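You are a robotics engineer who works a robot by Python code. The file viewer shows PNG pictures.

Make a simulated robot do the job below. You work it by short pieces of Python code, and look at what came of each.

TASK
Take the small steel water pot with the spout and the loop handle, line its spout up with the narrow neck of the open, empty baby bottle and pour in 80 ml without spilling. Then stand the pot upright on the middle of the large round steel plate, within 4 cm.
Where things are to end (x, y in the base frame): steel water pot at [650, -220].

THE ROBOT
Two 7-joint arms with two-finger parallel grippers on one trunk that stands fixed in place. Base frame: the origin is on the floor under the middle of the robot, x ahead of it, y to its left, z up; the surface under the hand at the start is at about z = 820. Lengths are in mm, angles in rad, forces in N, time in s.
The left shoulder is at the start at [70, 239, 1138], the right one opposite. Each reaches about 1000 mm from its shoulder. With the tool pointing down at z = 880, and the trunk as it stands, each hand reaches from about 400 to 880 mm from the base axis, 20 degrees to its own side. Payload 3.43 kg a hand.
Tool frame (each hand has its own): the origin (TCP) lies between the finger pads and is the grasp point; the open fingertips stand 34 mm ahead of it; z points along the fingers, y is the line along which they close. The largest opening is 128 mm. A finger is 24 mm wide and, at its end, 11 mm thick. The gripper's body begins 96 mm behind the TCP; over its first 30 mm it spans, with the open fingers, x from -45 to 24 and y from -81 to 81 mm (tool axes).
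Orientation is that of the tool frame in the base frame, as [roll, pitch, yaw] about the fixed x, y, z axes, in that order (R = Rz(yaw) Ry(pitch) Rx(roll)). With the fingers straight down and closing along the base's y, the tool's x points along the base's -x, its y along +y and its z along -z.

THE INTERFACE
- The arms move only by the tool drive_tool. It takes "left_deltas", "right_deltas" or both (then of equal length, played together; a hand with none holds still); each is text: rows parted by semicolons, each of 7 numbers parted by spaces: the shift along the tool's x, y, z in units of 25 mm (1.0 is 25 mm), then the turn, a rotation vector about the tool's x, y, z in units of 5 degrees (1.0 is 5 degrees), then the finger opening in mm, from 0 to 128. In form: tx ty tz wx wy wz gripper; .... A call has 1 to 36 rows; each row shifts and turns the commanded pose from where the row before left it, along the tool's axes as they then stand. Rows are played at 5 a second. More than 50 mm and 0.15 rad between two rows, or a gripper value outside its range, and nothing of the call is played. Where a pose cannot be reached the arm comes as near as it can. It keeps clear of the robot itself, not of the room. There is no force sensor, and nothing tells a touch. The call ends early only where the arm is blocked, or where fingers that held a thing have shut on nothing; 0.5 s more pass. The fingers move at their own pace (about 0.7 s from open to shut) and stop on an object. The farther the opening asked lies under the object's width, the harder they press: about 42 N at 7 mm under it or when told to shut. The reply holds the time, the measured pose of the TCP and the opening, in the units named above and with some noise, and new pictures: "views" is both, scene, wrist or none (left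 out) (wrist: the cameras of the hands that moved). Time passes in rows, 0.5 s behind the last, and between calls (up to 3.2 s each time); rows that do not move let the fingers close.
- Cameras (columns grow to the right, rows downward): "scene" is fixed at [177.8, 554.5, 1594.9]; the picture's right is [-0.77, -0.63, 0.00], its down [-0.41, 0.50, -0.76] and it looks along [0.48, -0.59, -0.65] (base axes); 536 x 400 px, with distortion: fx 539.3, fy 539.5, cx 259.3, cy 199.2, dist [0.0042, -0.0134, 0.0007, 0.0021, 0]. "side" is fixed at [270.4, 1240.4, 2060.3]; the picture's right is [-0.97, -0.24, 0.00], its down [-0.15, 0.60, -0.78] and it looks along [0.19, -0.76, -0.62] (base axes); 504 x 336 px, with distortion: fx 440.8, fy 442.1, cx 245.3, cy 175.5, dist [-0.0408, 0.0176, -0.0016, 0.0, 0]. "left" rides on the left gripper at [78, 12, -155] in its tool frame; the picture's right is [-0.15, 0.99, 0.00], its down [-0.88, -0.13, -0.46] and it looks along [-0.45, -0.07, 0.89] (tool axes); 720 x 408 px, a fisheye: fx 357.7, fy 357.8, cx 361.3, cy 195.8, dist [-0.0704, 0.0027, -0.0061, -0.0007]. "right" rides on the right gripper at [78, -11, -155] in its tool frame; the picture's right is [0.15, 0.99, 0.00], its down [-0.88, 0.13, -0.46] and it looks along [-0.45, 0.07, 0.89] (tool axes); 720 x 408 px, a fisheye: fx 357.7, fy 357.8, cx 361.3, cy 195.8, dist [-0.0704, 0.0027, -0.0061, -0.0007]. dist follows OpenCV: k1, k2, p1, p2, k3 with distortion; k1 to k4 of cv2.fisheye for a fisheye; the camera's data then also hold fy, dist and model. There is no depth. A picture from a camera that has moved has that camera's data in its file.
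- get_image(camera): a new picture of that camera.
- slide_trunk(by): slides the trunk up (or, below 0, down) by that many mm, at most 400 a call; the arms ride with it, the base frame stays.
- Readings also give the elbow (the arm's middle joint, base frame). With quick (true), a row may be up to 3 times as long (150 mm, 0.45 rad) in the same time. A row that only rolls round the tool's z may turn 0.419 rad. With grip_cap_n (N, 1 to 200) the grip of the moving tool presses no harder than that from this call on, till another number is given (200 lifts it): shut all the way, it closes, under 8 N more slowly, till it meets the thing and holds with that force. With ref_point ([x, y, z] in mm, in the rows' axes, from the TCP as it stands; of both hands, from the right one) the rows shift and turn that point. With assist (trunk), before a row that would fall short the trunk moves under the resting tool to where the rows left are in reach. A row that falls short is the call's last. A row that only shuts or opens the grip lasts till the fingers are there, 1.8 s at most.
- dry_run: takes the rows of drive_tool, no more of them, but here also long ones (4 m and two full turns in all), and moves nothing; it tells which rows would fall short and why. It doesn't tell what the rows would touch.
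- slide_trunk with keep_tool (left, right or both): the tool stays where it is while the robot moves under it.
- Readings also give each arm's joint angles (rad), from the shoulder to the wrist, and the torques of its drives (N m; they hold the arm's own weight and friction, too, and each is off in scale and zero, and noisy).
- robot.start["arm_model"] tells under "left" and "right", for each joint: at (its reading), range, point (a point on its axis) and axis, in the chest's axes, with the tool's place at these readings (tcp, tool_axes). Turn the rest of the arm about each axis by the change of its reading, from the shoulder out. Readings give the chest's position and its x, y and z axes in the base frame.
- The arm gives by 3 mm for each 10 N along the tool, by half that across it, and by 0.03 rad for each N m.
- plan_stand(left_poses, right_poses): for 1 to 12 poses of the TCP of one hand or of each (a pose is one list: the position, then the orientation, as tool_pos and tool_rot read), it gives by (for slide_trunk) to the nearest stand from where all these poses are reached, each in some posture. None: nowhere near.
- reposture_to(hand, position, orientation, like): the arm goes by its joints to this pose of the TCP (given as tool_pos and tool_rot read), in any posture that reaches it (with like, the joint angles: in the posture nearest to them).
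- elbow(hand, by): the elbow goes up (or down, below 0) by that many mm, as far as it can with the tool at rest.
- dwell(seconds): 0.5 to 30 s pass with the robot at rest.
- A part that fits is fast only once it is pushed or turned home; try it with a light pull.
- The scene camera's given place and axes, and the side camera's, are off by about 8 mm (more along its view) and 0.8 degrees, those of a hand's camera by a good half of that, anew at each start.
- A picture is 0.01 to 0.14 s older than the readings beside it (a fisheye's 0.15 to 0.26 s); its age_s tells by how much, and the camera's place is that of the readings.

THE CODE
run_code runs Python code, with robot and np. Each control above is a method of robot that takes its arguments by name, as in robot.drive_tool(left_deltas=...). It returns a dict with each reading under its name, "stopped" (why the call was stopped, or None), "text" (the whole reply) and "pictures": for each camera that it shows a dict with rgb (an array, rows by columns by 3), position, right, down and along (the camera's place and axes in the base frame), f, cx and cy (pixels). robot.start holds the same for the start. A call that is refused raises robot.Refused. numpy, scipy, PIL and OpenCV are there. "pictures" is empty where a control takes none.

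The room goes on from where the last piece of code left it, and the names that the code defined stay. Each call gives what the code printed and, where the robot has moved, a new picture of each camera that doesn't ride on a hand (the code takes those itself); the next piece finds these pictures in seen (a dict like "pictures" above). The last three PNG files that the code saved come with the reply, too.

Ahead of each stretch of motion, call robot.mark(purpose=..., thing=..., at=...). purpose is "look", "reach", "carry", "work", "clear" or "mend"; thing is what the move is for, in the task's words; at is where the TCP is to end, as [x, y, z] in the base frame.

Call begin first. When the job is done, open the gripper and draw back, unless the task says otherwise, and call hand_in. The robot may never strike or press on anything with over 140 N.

Request:
begin()

```text
The code runs in /workdir/runs/start0.
clock: 0.0
left_tool_pos: [629.4, 347.6, 1193.9]
left_tool_rot: [-3.141, -0.002, 3.141]
left_gripper_width: 128.0
left_joint angles: [2.007, 0.763, -1.477, 1.372, 1.82, -2.012, 0.681]
left_joint torques: [26.05, -6.87, 5.58, -0.9, -0.05, 0.31, -0.02]
left_elbow: [369.7, 511.8, 1284.5]
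right_tool_pos: [693.9, -197.8, 1178.9]
right_tool_rot: [3.141, -0.002, 3.14]
right_gripper_width: 128.0
right_joint angles: [1.904, 0.429, -1.381, 1.143, -1.417, 1.99, -2.365]
right_joint torques: [28.34, 0.27, 8.19, -2.1, 0.09, 0.13, -0.13]
right_elbow: [449.2, -388.1, 1274.8]
trunk travel left (down, up): [-619.0, 321.0]
chest position: [5.3, 0.2, 1139.1]
chest axes: [[1.0, -0.0002, -0.0047], [0.0002, 1.0, -0.0006], [0.0047, 0.0006, 1.0]]
at 0 s; pictures: scene, side
```

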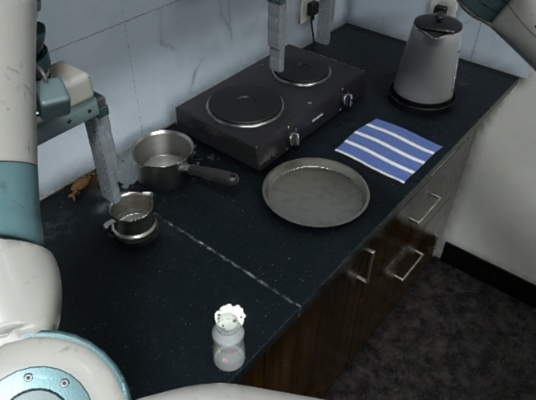

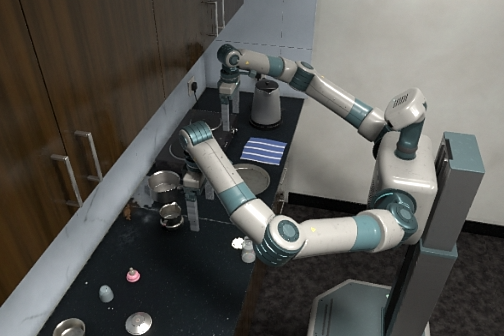

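```python
from PIL import Image
import cv2, json
print(robot.start.keys())
print(robot.start['arm_model'])
pics={}
for c in ['scene','side','left','right']:
    r=robot.get_image(camera=c)
    p=r['pictures'][c]; pics[c]=p
    print(c,{k:v for k,v in p.items() if k!='rgb'})
def save(p,name,s=2,box=None):
    im=Image.fromarray(np.asarray(p['rgb']).astype(np.uint8))
    if box: im=im.crop(box)
    im=im.resize((int(im.width*s),int(im.height*s)),Image.LANCZOS); im.save(name)
save(pics['scene'],'a.png',2.5);save(pics['left'],'b.png');save(pics['right'],'c.png')
```

```text
dict_keys(['stopped', 'text', 'clock', 'left_tool_pos', 'left_tool_rot', 'left_gripper_width', 'left_joint angles', 'left_joint torques', 'left_elbow', 'right_tool_pos', 'right_tool_rot', 'right_gripper_width', 'right_joint angles', 'right_joint torques', 'right_elbow', 'trunk travel left (down, up)', 'chest position', 'chest axes', 'pictures', 'arm_model'])
{'left': {'at': [2.00695, 0.76253, -1.4762, 1.37113, 1.82003, -2.01202, 0.67998], 'range': [[-1.15192, 2.96706], [-0.40143, 2.56563], [-2.56563, 2.56563], [0.03491, 2.51327], [-2.86234, 2.86234], [-2.00713, 2.00713], [-3.00197, 3.00197]], 'point': [[64.7, 162.6, 0.8], [64.7, 238.7, 0.8], [148.7, 327.5, 40.5], [363.8, 511.1, 145.5], [456.3, 476.6, 199.5], [616.5, 346.3, 298.4], [616.9, 346.4, 243.4]], 'axis': [[0.0, -1.0, -0.0006], [-0.4267, -0.0006, 0.9044], [-0.6539, -0.6906, -0.309], [0.4838, -0.0677, -0.8725], [-0.6997, 0.5689, -0.4322], [-0.6287, -0.7776, -0.0056], [-0.008, -0.0008, 1.0]], 'slides': [False, False, False, False, False, False, False], 'tcp': [618.4, 346.5, 62.4], 'tool_axes': [[-1.0, -0.0001, -0.008], [-0.0001, 1.0, 0.0008], [0.008, 0.0008, -1.0]]}, 'right': {'at': [1.90485, 0.42883, -1.38021, 1.14319, -1.41808, 1.98898, -2.36492],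 'range': [[-1.15192, 2.96706], [-0.40143, 2.56563], [-2.56563, 2.56563], [0.03491, 2.51327], [-2.86234, 2.86234], [-2.00713, 2.00713], [-3.00197, 3.00197]], 'point': [[64.7, -164.0, 0.6], [64.7, -240.1, 0.5], [174.9, -293.6, 39.3], [442.7, -389.2, 140.2], [533.7, -344.7, 189.2], [682.2, -198.3, 283.5], [682.6, -198.3, 228.5]], 'axis': [[0.0, -1.0, -0.0006], [0.3323, 0.0006, -0.9432], [0.8578, -0.416, 0.302], [-0.4006, -0.1729, 0.8998], [0.6489, 0.6398, 0.4118], [-0.7003, 0.7138, -0.0055], [0.0083, 0.0004, -1.0]], 'slides': [False, False, False, False, False, False, False], 'tcp': [684.1, -198.2, 47.5], 'tool_axes': [[-1.0, 0.0008, -0.0083], [0.0008, 1.0, 0.0004], [0.0083, 0.0004, -1.0]]}}
scene {'position': array([ 177.8,  554.5, 1594.9]), 'right': array([-0.7741, -0.6331,  0.    ]), 'down': array([-0.4117,  0.5033, -0.7597]), 'along': array([ 0.481 , -0.5881, -0.6502]), 'f': 539.3, 'cx': 259.3, 'cy': 199.2, 'fy': 539.5, 'dist': array([ 0.0042, -0.0134,  0.0007,  0.0021,  0.    ]), 'model': 'radial', 'age_s': 0.047}
side {'position': array([ 270.4, 1240.4, 2060.3]), 'right': array([-0.9698, -0.2437,  0.    ]), 'down': array([-0.1517,  0.6038, -0.7826]), 'along': array([ 0.1907, -0.759 , -0.6225]), 'f': 440.8, 'cx': 245.3, 'cy': 175.5, 'fy': 442.1, 'dist': array([-0.0408,  0.0176, -0.0016,  0.    ,  0.    ]), 'model': 'radial', 'age_s': 0.039}
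left {'position': array([ 552.2,  359.1, 1350.4]), 'right': array([ 1.463e-01,  9.892e-01, -1.000e-04]), 'down': array([ 0.8815, -0.1304,  0.4538]), 'along': array([ 0.4489, -0.0664, -0.8911]), 'f': 357.7, 'cx': 361.3, 'cy': 195.8, 'fy': 357.8, 'dist': array([-0.0704,  0.0027, -0.0061, -0.0007]), 'model': 'fisheye', 'age_s': 0.224}
right {'position': array([ 616.8, -207.9, 1334.6]), 'right': array([-1.459e-01,  9.893e-01, -6.000e-04]), 'down': array([0.881 , 0.1302, 0.4549]), 'along': array([ 0.4501,  0.0659, -0.8905]), 'f': 357.7, 'cx': 361.3, 'cy': 195.8, 'fy': 357.8, 'dist': array([-0.0704,  0.0027, -0.0061, -0.0007]), 'model': 'fisheye', 'age_s': 0.208}
at 0 s; pictures: a.png, b.png, c.png
```

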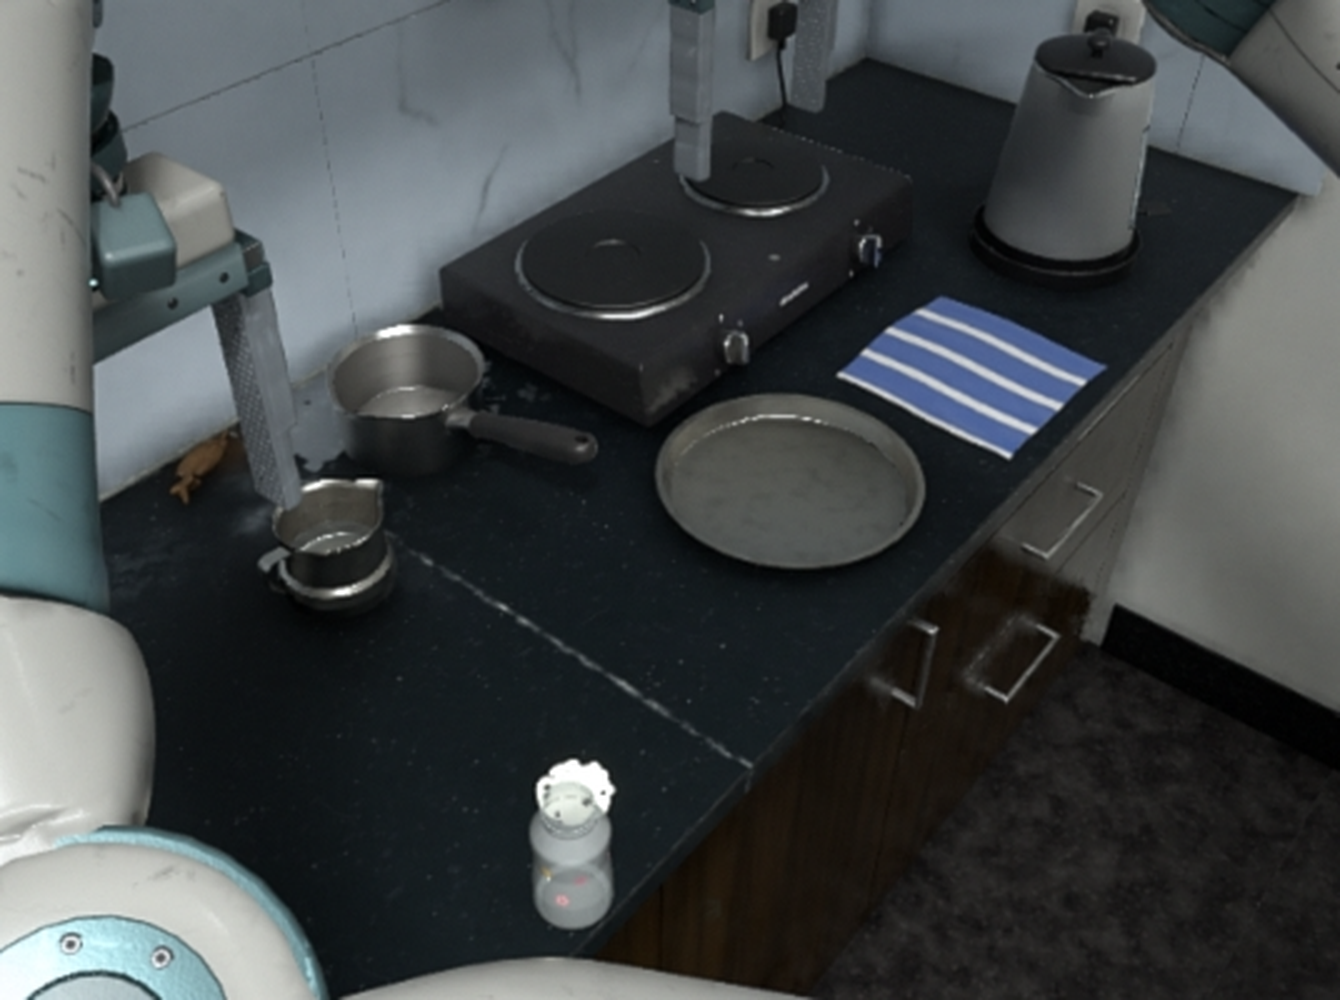

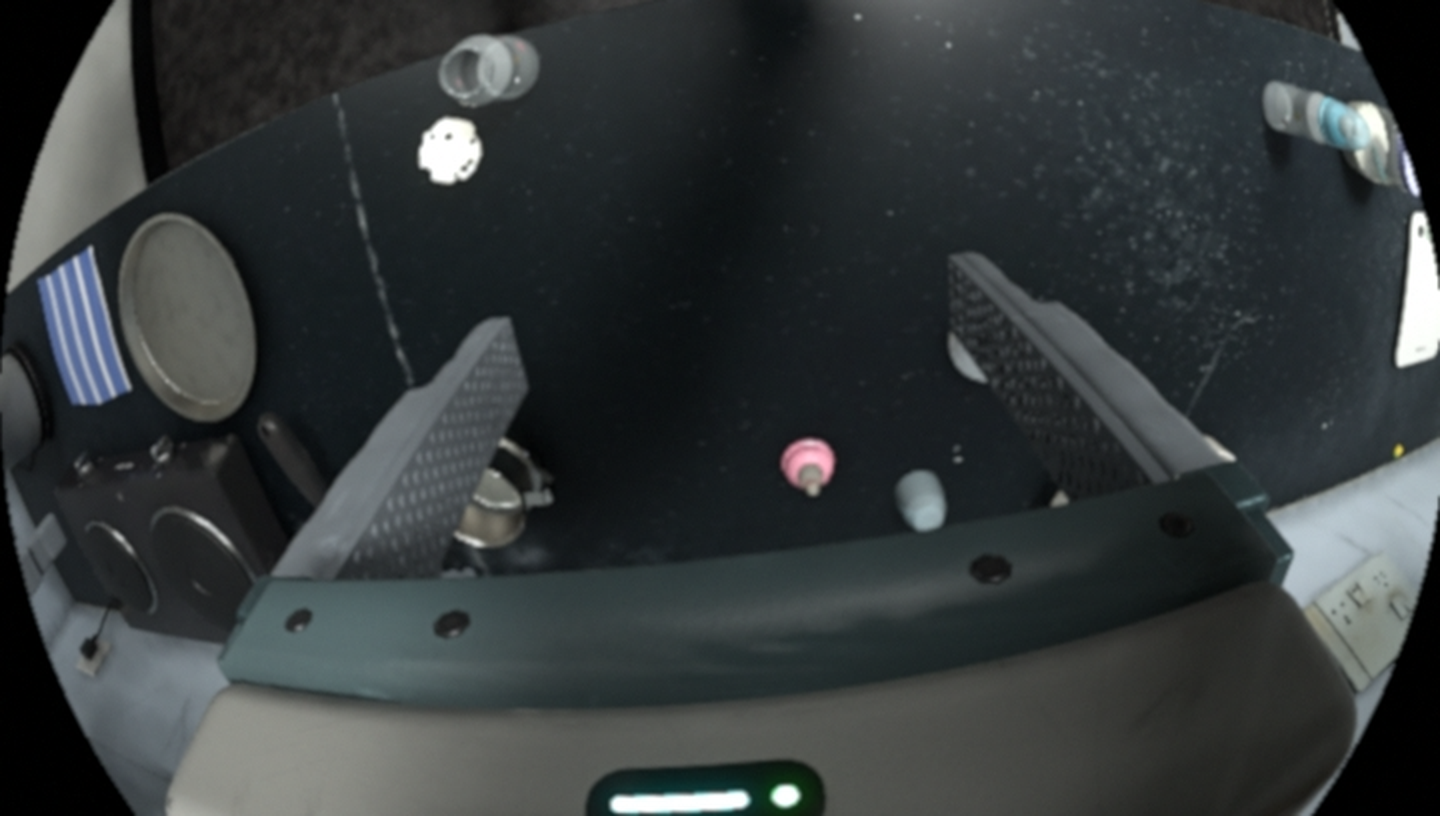

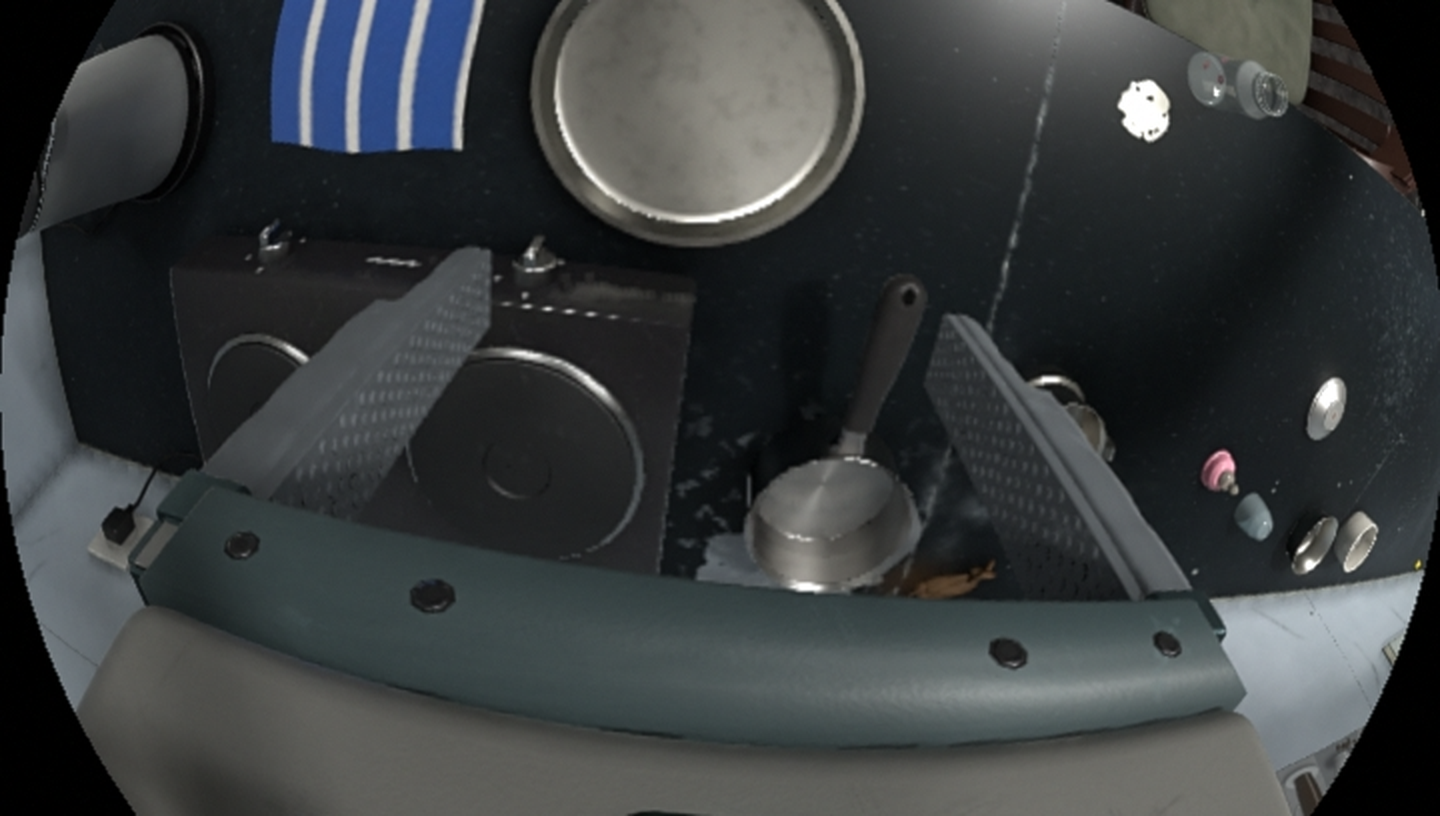

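```python
from scipy.spatial.transform import Rotation as Rot
from scipy.optimize import least_squares
def K(p): return np.array([[p['f'],0,p['cx']],[0,p.get('fy',p['f']),p['cy']],[0,0,1]])
def Rc(p):
    M=np.stack([p['right'],p['down'],p['along']],1); u,s,v=np.linalg.svd(M); return u@v
def ray(p,uv):
    a=np.array(uv,float).reshape(1,1,2)
    if p['model']=='fisheye': n=cv2.fisheye.undistortPoints(a,K(p),np.array(p['dist'],float))
    else: n=cv2.undistortPoints(a,K(p),np.array(p['dist'],float))
    d=Rc(p)@np.array([*n.ravel(),1]); return d/np.linalg.norm(d)
def onz(p,uv,z):
    d=ray(p,uv); o=p['position']; return o+d*(z-o[2])/d[2]
def proj(p,X):
    X=np.atleast_2d(np.array(X,float)); c=(X-p['position'])@Rc(p)
    if p['model']=='fisheye':
        r=np.hypot(c[:,0],c[:,1])+1e-12; th=np.arctan2(r,c[:,2]); k=p['dist']
        td=th*(1+k[0]*th**2+k[1]*th**4+k[2]*th**6+k[3]*th**8)
        return np.stack([p['f']*td*c[:,0]/r+p['cx'],p['fy']*td*c[:,1]/r+p['cy']],1)
    return cv2.projectPoints(c.reshape(-1,1,3),np.zeros(3),np.zeros(3),K(p),np.array(p['dist'],float))[0].reshape(-1,2)
def tri(*obs):
    A=np.zeros((3,3));b=np.zeros(3)
    for p,uv in obs:
        d=ray(p,uv);M=np.eye(3)-np.outer(d,d);A+=M;b+=M@p['position']
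    X=np.linalg.solve(A,b)
    return X.round(1),[ (proj(p,X)[0]-np.array(uv)).round(1) for p,uv in obs]
def avg(cam,n=8):
    ps=[robot.get_image(camera=cam)['pictures'][cam] for i in range(n)]
    p=dict(ps[-1]); p['rgb']=np.mean([np.asarray(q['rgb'],float) for q in ps],0)
    for k in ['position','right','down','along']: p[k]=np.mean([q[k] for q in ps],0)
    return p
def zoom(p,box,s,g=1.0):
    a=(255*(np.clip(np.asarray(p['rgb'],float),0,255)/255)**g).astype(np.uint8)
    im=Image.fromarray(a).crop(box); return im.resize((int(im.width*s),int(im.height*s)),Image.BICUBIC)
P0={c:avg(c) for c in ['scene','side','left','right']}
print(robot.get_image(camera='scene')['text'])
zoom(P0['scene'],(90,170,180,260),12,.7).save('a.png')
zoom(P0['side'],(140,180,210,250),14,.7).save('b.png')
zoom(P0['left'],(200,200,300,300),10,.7).save('c.png')
```

```text
taken
at 0 s; pictures: a.png, b.png, c.png
```

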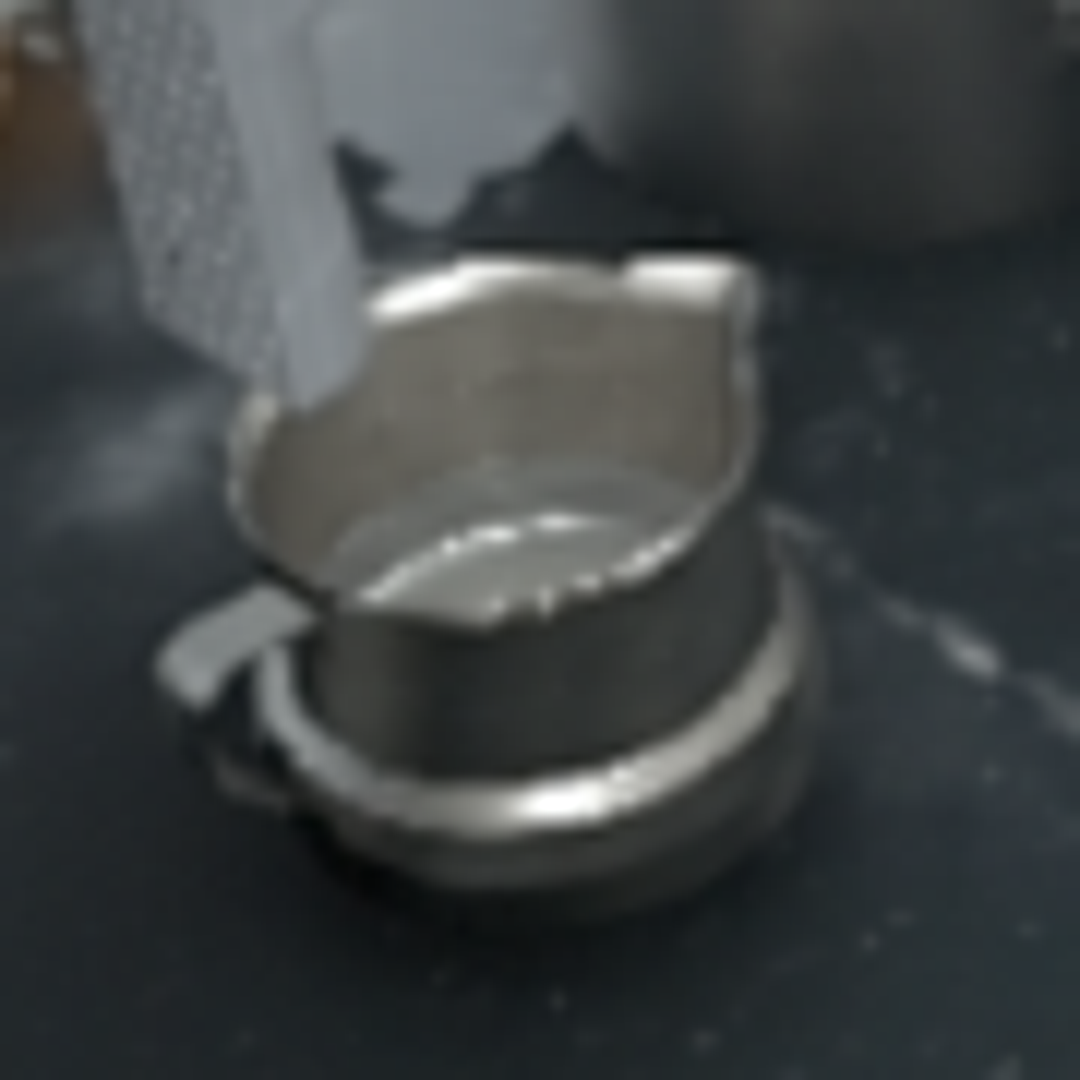

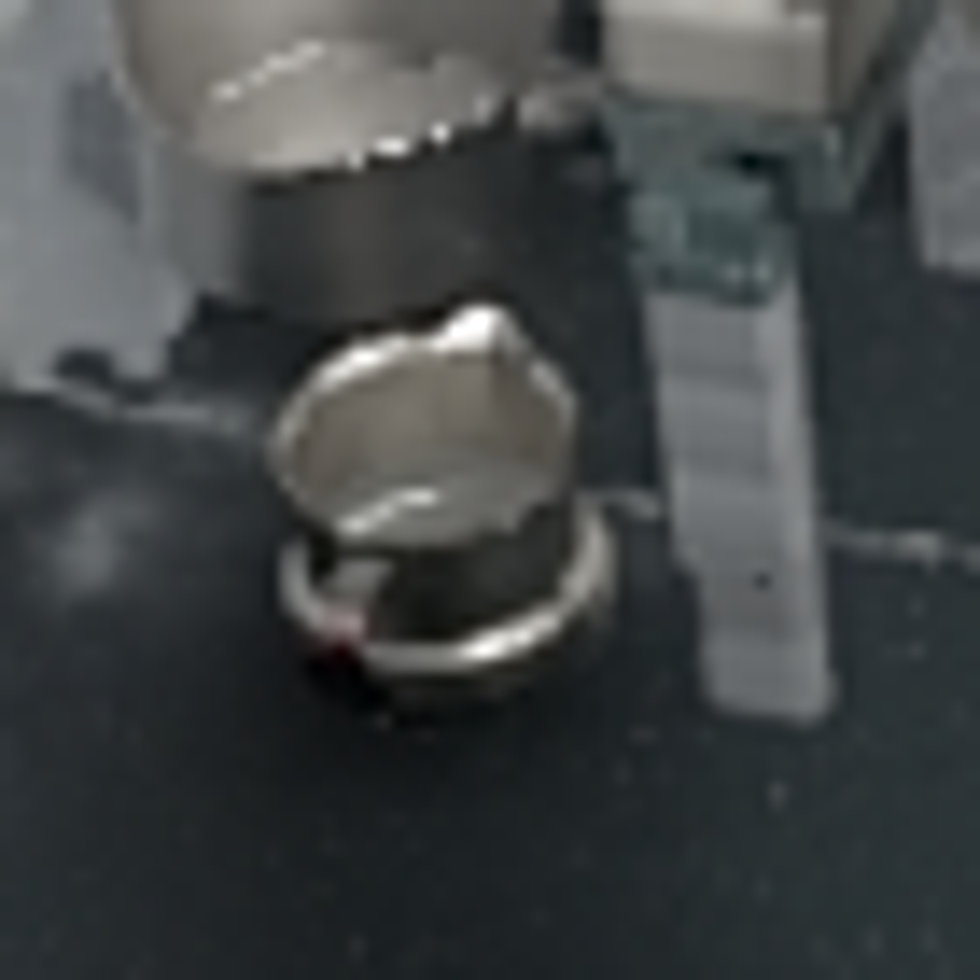

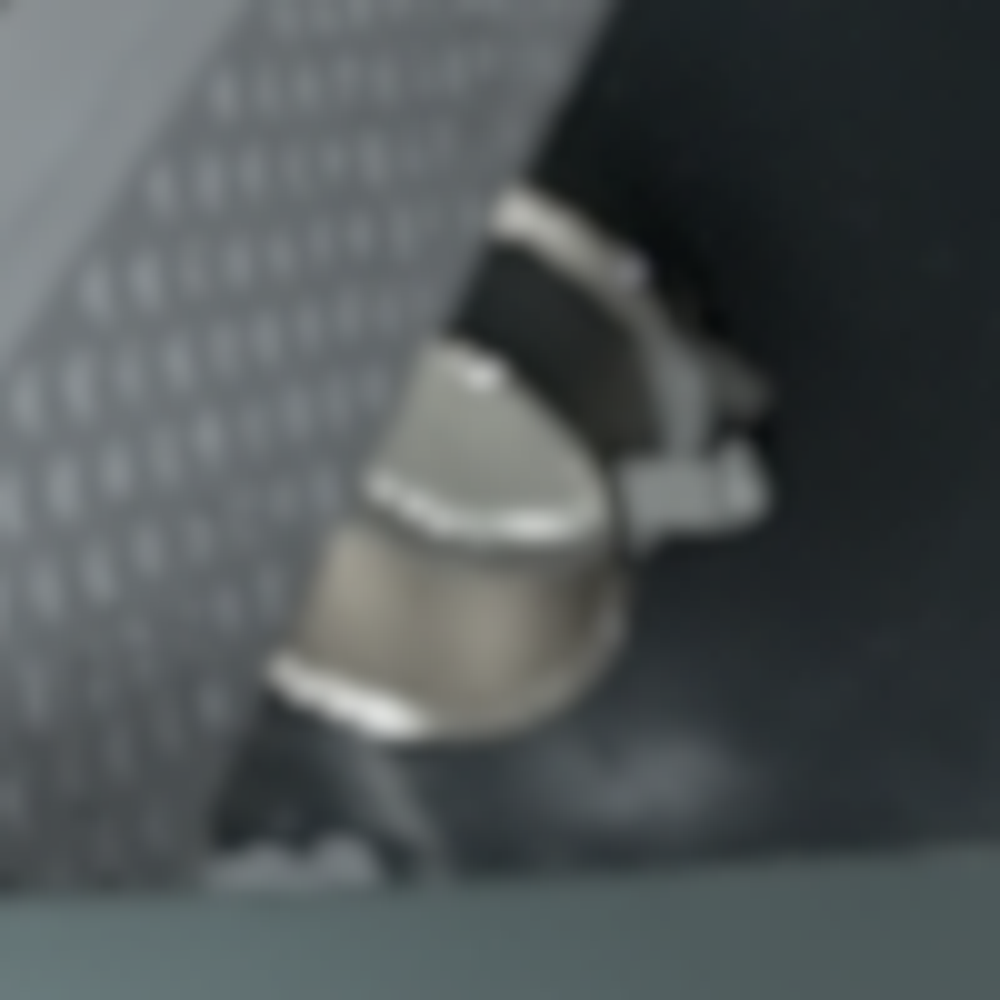

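```python
def mont(ims,name,cols=None):
    cols=cols or len(ims); rows=(len(ims)+cols-1)//cols
    w=max(i.width for i in ims);h=max(i.height for i in ims)
    M=Image.new('RGB',(w*cols,h*rows))
    for k,i in enumerate(ims): M.paste(i,(w*(k%cols),h*(k//cols)))
    M.save(name)
zoom(P0['scene'],(190,290,280,380),12,.8).save('a.png')
zoom(P0['side'],(0,0,504,336),3,.7).save('b.png')
mont([zoom(P0['left'],(190,0,290,100),8,.8),zoom(P0['right'],(550,0,650,100),8,.8)],'c.png')
```

```text
at 0 s; pictures: a.png, b.png, c.png
```

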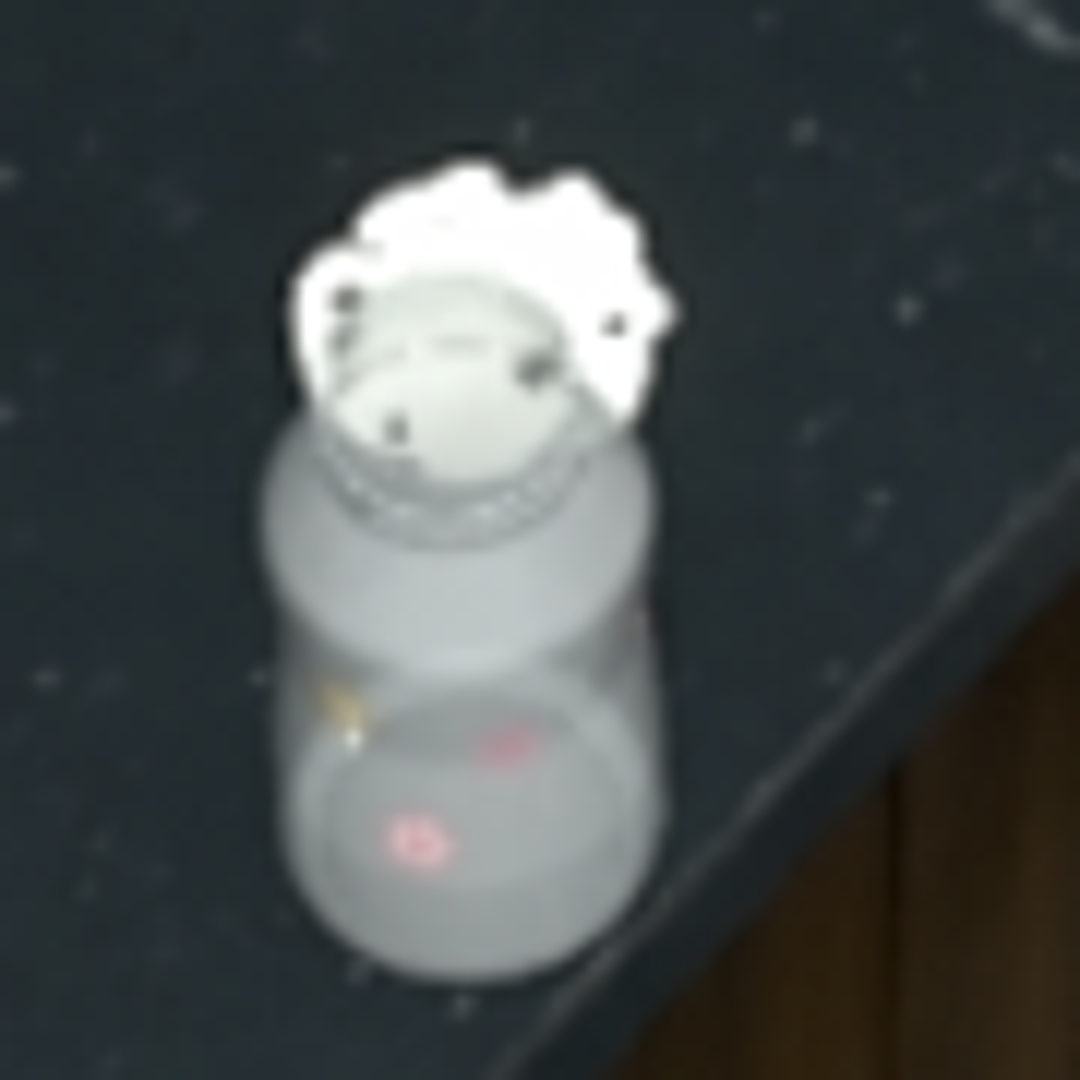

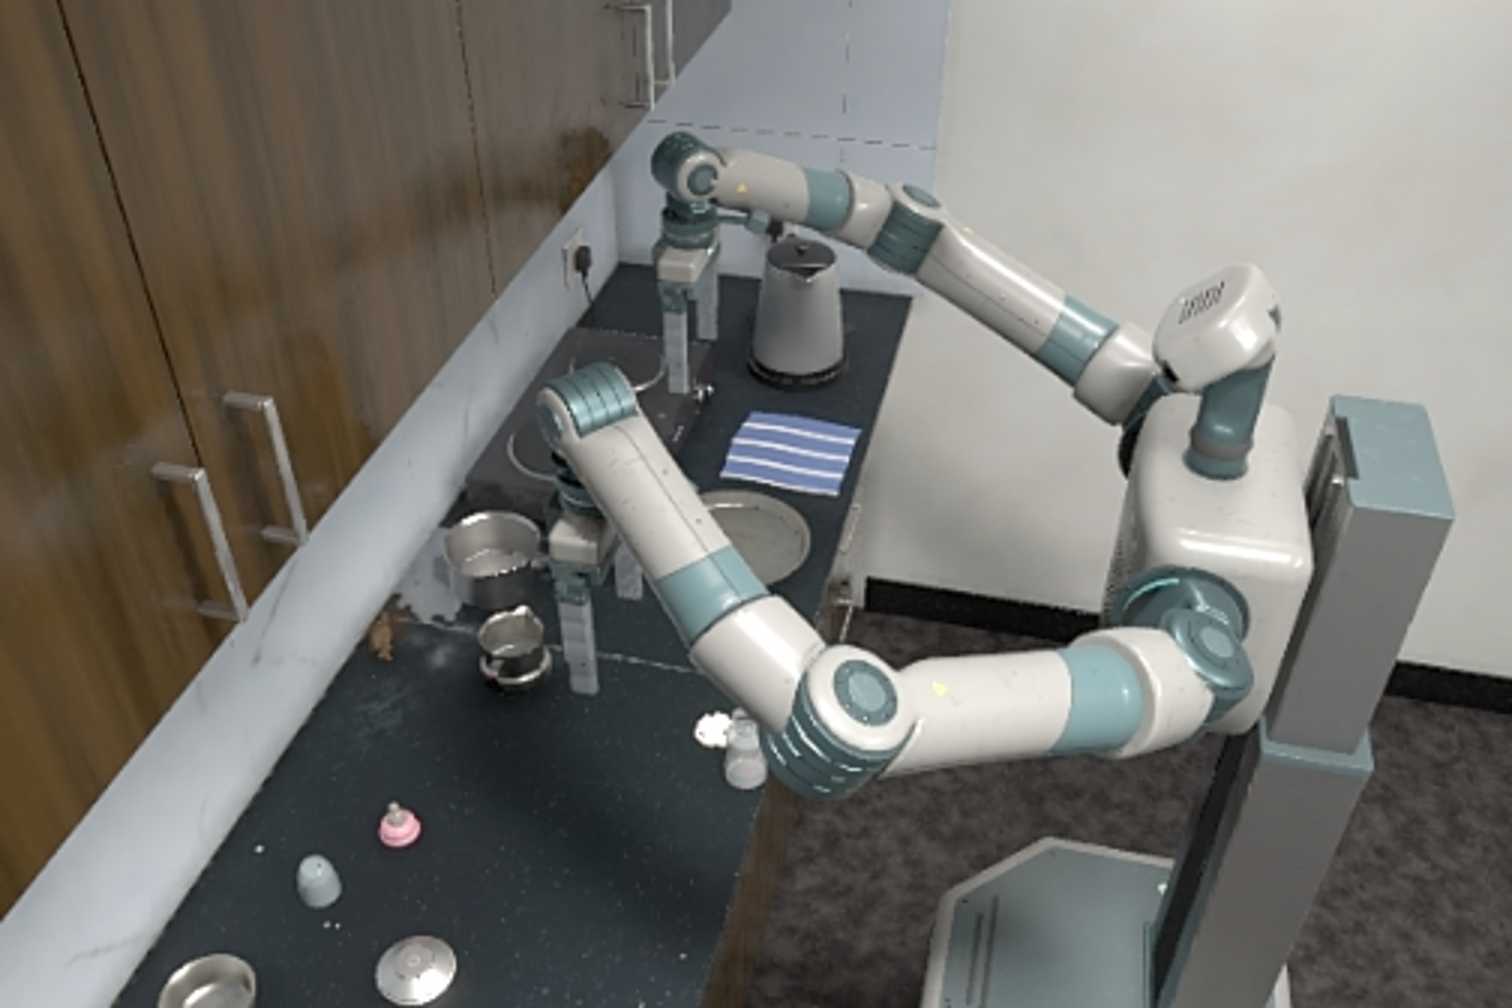

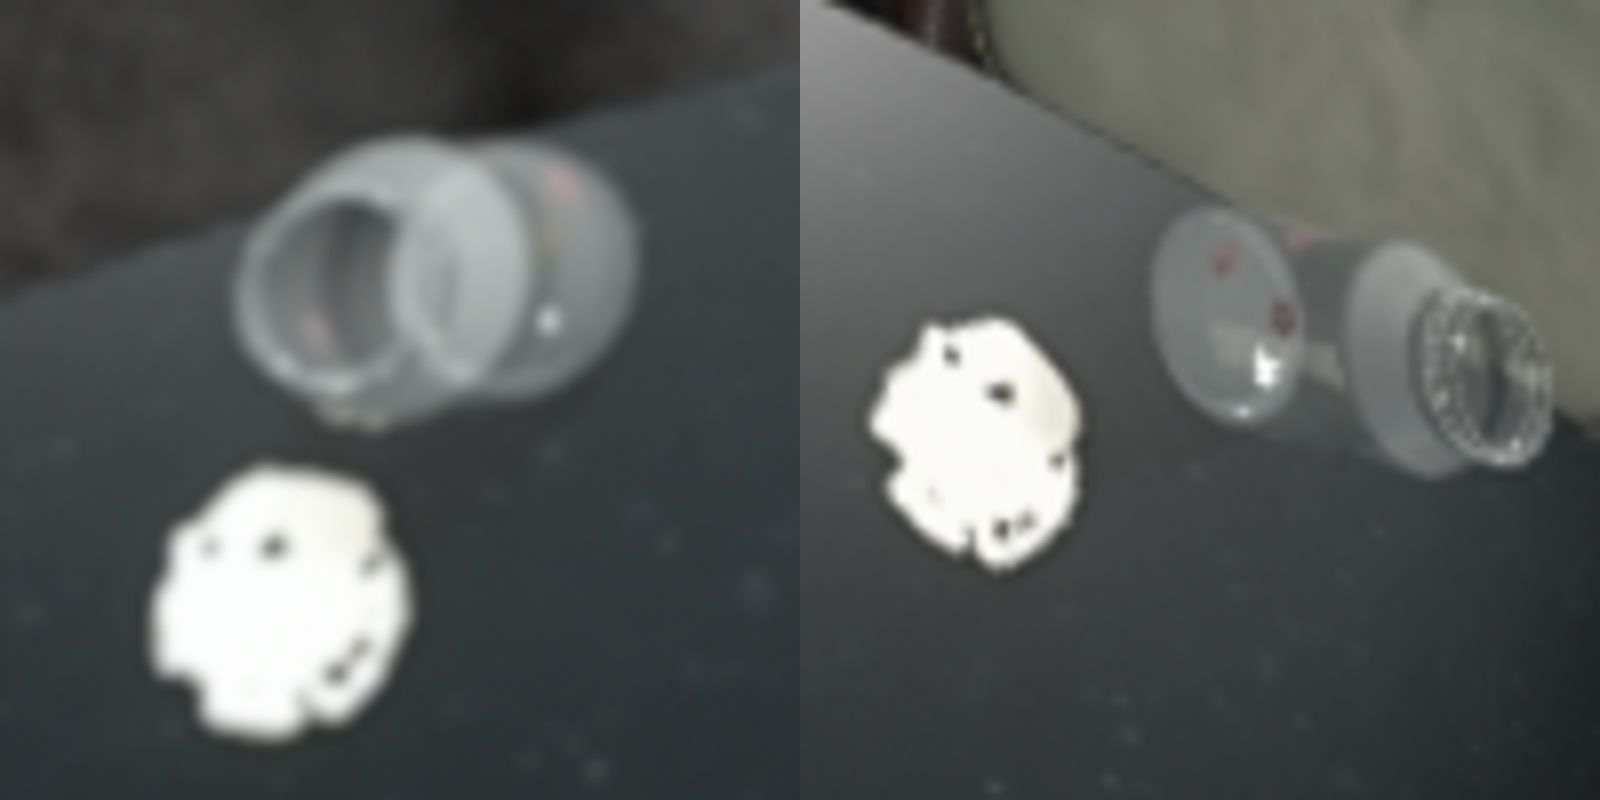

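```python
def Z(b,s): return lambda X,Y:(b[0]+X/s-.5,b[1]+Y/s-.5)
sb=Z((190,290),12); lb=Z((190,0),8); rb=Z((550-100,0),8); sp=Z((90,170),12); dp=Z((140,180),14); lp=Z((200,200),10); sd=Z((0,0),3); w2=Z((0,0),2); s25=Z((0,0),2.5)
S,D,L,R=[P0[c] for c in ['scene','side','left','right']]
print('hole1',tri((S,sb(535,370)),(L,lb(272,546)),(R,rb(1000,392))))
print('hole2',tri((S,sb(615,324)),(L,lb(208,546)),(R,rb(951,354))))
print('hole3',tri((S,sb(347,298)),(L,lb(337,671)),(R,rb(1001,529))))
print('neck top',tri((S,sb(448,370)),(L,lb(320,298)),(R,rb(1500,378))))
print('bottom',tri((S,sb(472,825)),(L,lb(515,270)),(R,rb(1228,315)),(D,sd(746,768))))
print('spout',tri((S,sp(745,268)),(D,dp(490,312))))
print('handle top',tri((S,sp(185,670)),(D,dp(335,615)),(L,lp(745,485))))
print('teat',tri((D,sd(394,806)),(L,w2(813,490)),(R,w2(1233,489))))
print('pan hole',tri((S,s25(582,446)),(L,w2(270,430)),(R,w2(908,295))))
print('towel c1',tri((S,s25(838,376)),(L,w2(131,391)),(R,w2(463,151)),(D,sd(721,479))))
print('towel c2',tri((S,s25(1010,457)),(L,w2(92,246)),(D,sd(839,494))))
print('towel c3',tri((S,s25(1106,368)),(L,w2(39,279)),(D,sd(861,430))))
print('towel c4',tri((S,s25(938,297)),(L,w2(74,404)),(R,w2(272,141)),(D,sd(752,412))))
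for uv in [(656,475),(925,487),(785,394),(800,570)]: print(onz(S,s25(*uv),840))
```

```text
hole1 (array([565.3, 138.7, 827.6]), [array([4. , 3.2]), array([-2.3,  0.3]), array([1.8, 5.7])])
hole2 (array([561.8, 124.8, 826.9]), [array([4.1, 3.2]), array([-2.3,  0.4]), array([1.9, 5.8])])
hole3 (array([594.1, 146.6, 827.1]), [array([4.2, 3.6]), array([-2.3,  0.7]), array([1.9, 5.8])])
neck top (array([524., 198., 927.]), [array([4.4, 2.4]), array([-1.6, -0.9]), array([1.4, 6. ])])
bottom (array([523.1, 198.3, 830.7]), [array([4.7, 1.3]), array([-3.2, -0.3]), array([2.1, 5.1]), array([-0.4,  1. ])])
spout (array([851.3,  64.5, 917. ]), [array([-0.3,  2.9]), array([-0.3, -1.4])])
handle top (array([850. , 178.8, 908.7]), [array([0.8, 4.1]), array([ 0.2, -1.4]), array([0.9, 2.7])])
teat (array([894.4, 380.1, 863.8]), [array([0.1, 0.7]), array([-2. , -1.6]), array([0.5, 2.2])])
pan hole (array([750.5, -67.6, 917.2]), [array([2.3, 4.4]), array([-2.7,  1.1]), array([1.5, 6.6])])
towel c1 (array([ 709.2, -389.8,  824.3]), [array([1.3, 4.6]), array([-1.9, -0.3]), array([1.6, 4.5]), array([-0.5, -1.3])])
towel c2 (array([ 522.3, -380.4,  827.5]), [array([0.5, 3.9]), array([-2.8,  0.9]), array([-1.4,  0.1])])
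towel c3 (array([ 517.5, -568.1,  824.5]), [array([0.1, 3.7]), array([-1.9,  1.4]), array([-0.7, -0.1])])
towel c4 (array([ 703. , -573.2,  828.2]), [array([2. , 4.1]), array([-2.6,  0.7]), array([2.1, 4.9]), array([-0.4, -0.3])])
[ 752.5480635  -157.26578144  840.        ]
[ 561.27090833 -292.57539466  840.        ]
[ 733.94497438 -328.12825389  840.        ]
[ 585.9413341  -137.24947691  840.        ]
at 0 s; pictures: none, as the robot has not moved
```

```python
from PIL import ImageDraw
def pose(r,h): return np.array(r[h+'_tool_pos'],float), Rot.from_euler('xyz',r[h+'_tool_rot']).as_matrix()
def over(p,box,s,pts=None,lines=None,g=.8,col=(255,0,0)):
    im=zoom(p,box,s,g); d=ImageDraw.Draw(im)
    f=lambda X:(proj(p,X)+.5-np.array(box[:2]))*s
    if pts is not None:
        for u,v in f(pts): d.ellipse([u-2,v-2,u+2,v+2],fill=col)
    for l in lines or []: d.line([tuple(q) for q in f(l)],fill=(0,255,0),width=1)
    return im
def tips(t,Rm,w=128): 
    return [np.array([t+Rm@np.array([x,s*y,34]) for x,y in [(12,w/2),(-12,w/2),(-12,w/2+11),(12,w/2+11),(12,w/2)]]) for s in (-1,1)]
tL,RL=pose(robot.start,'left'); tR,RR=pose(robot.start,'right')
for h,p,t,Rm in [('l',L,tL,RL),('r',R,tR,RR)]:
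    print(Rm.T@(p['position']-t), (Rm.T@Rc(p)).round(4))
mont([over(L,(220,140,280,200),10,lines=tips(tL,RL)),over(L,(455,110,515,170),10,lines=tips(tL,RL)),over(R,(205,110,265,170),10,lines=tips(tR,RR)),over(R,(445,140,505,200),10,lines=tips(tR,RR))],'a.png',2)
al=tips(tL,RL)+tips(tR,RR)
mont([over(S,(80,160,140,220),8,lines=al),over(S,(250,30,310,90),8,lines=al),over(S,(290,0,350,60),8,lines=al),over(D,(170,180,230,240),8,lines=al),over(D,(200,85,260,145),8,lines=al)],'b.png',3)
r=robot.get_image(camera='left'); print(r.keys())
print([robot.get_image(camera='left')['pictures']['left']['position'] for i in range(4)])
```

```text
[  77.51964734   11.36158453 -156.35203444] [[-1.457e-01 -8.807e-01 -4.507e-01]
 [ 9.893e-01 -1.301e-01 -6.560e-02]
 [-8.000e-04 -4.555e-01  8.902e-01]]
[  77.39506205  -10.13059433 -155.55155232] [[ 0.1475 -0.8799 -0.4518]
 [ 0.9891  0.1319  0.0661]
 [ 0.0015 -0.4566  0.8897]]
dict_keys(['stopped', 'text', 'taken', 'pictures'])
[array([ 552.2,  359.1, 1350.4]), array([ 552.2,  359.1, 1350.4]), array([ 552.2,  359.1, 1350.4]), array([ 552.2,  359.1, 1350.4])]
at 0 s; pictures: a.png, b.png
```

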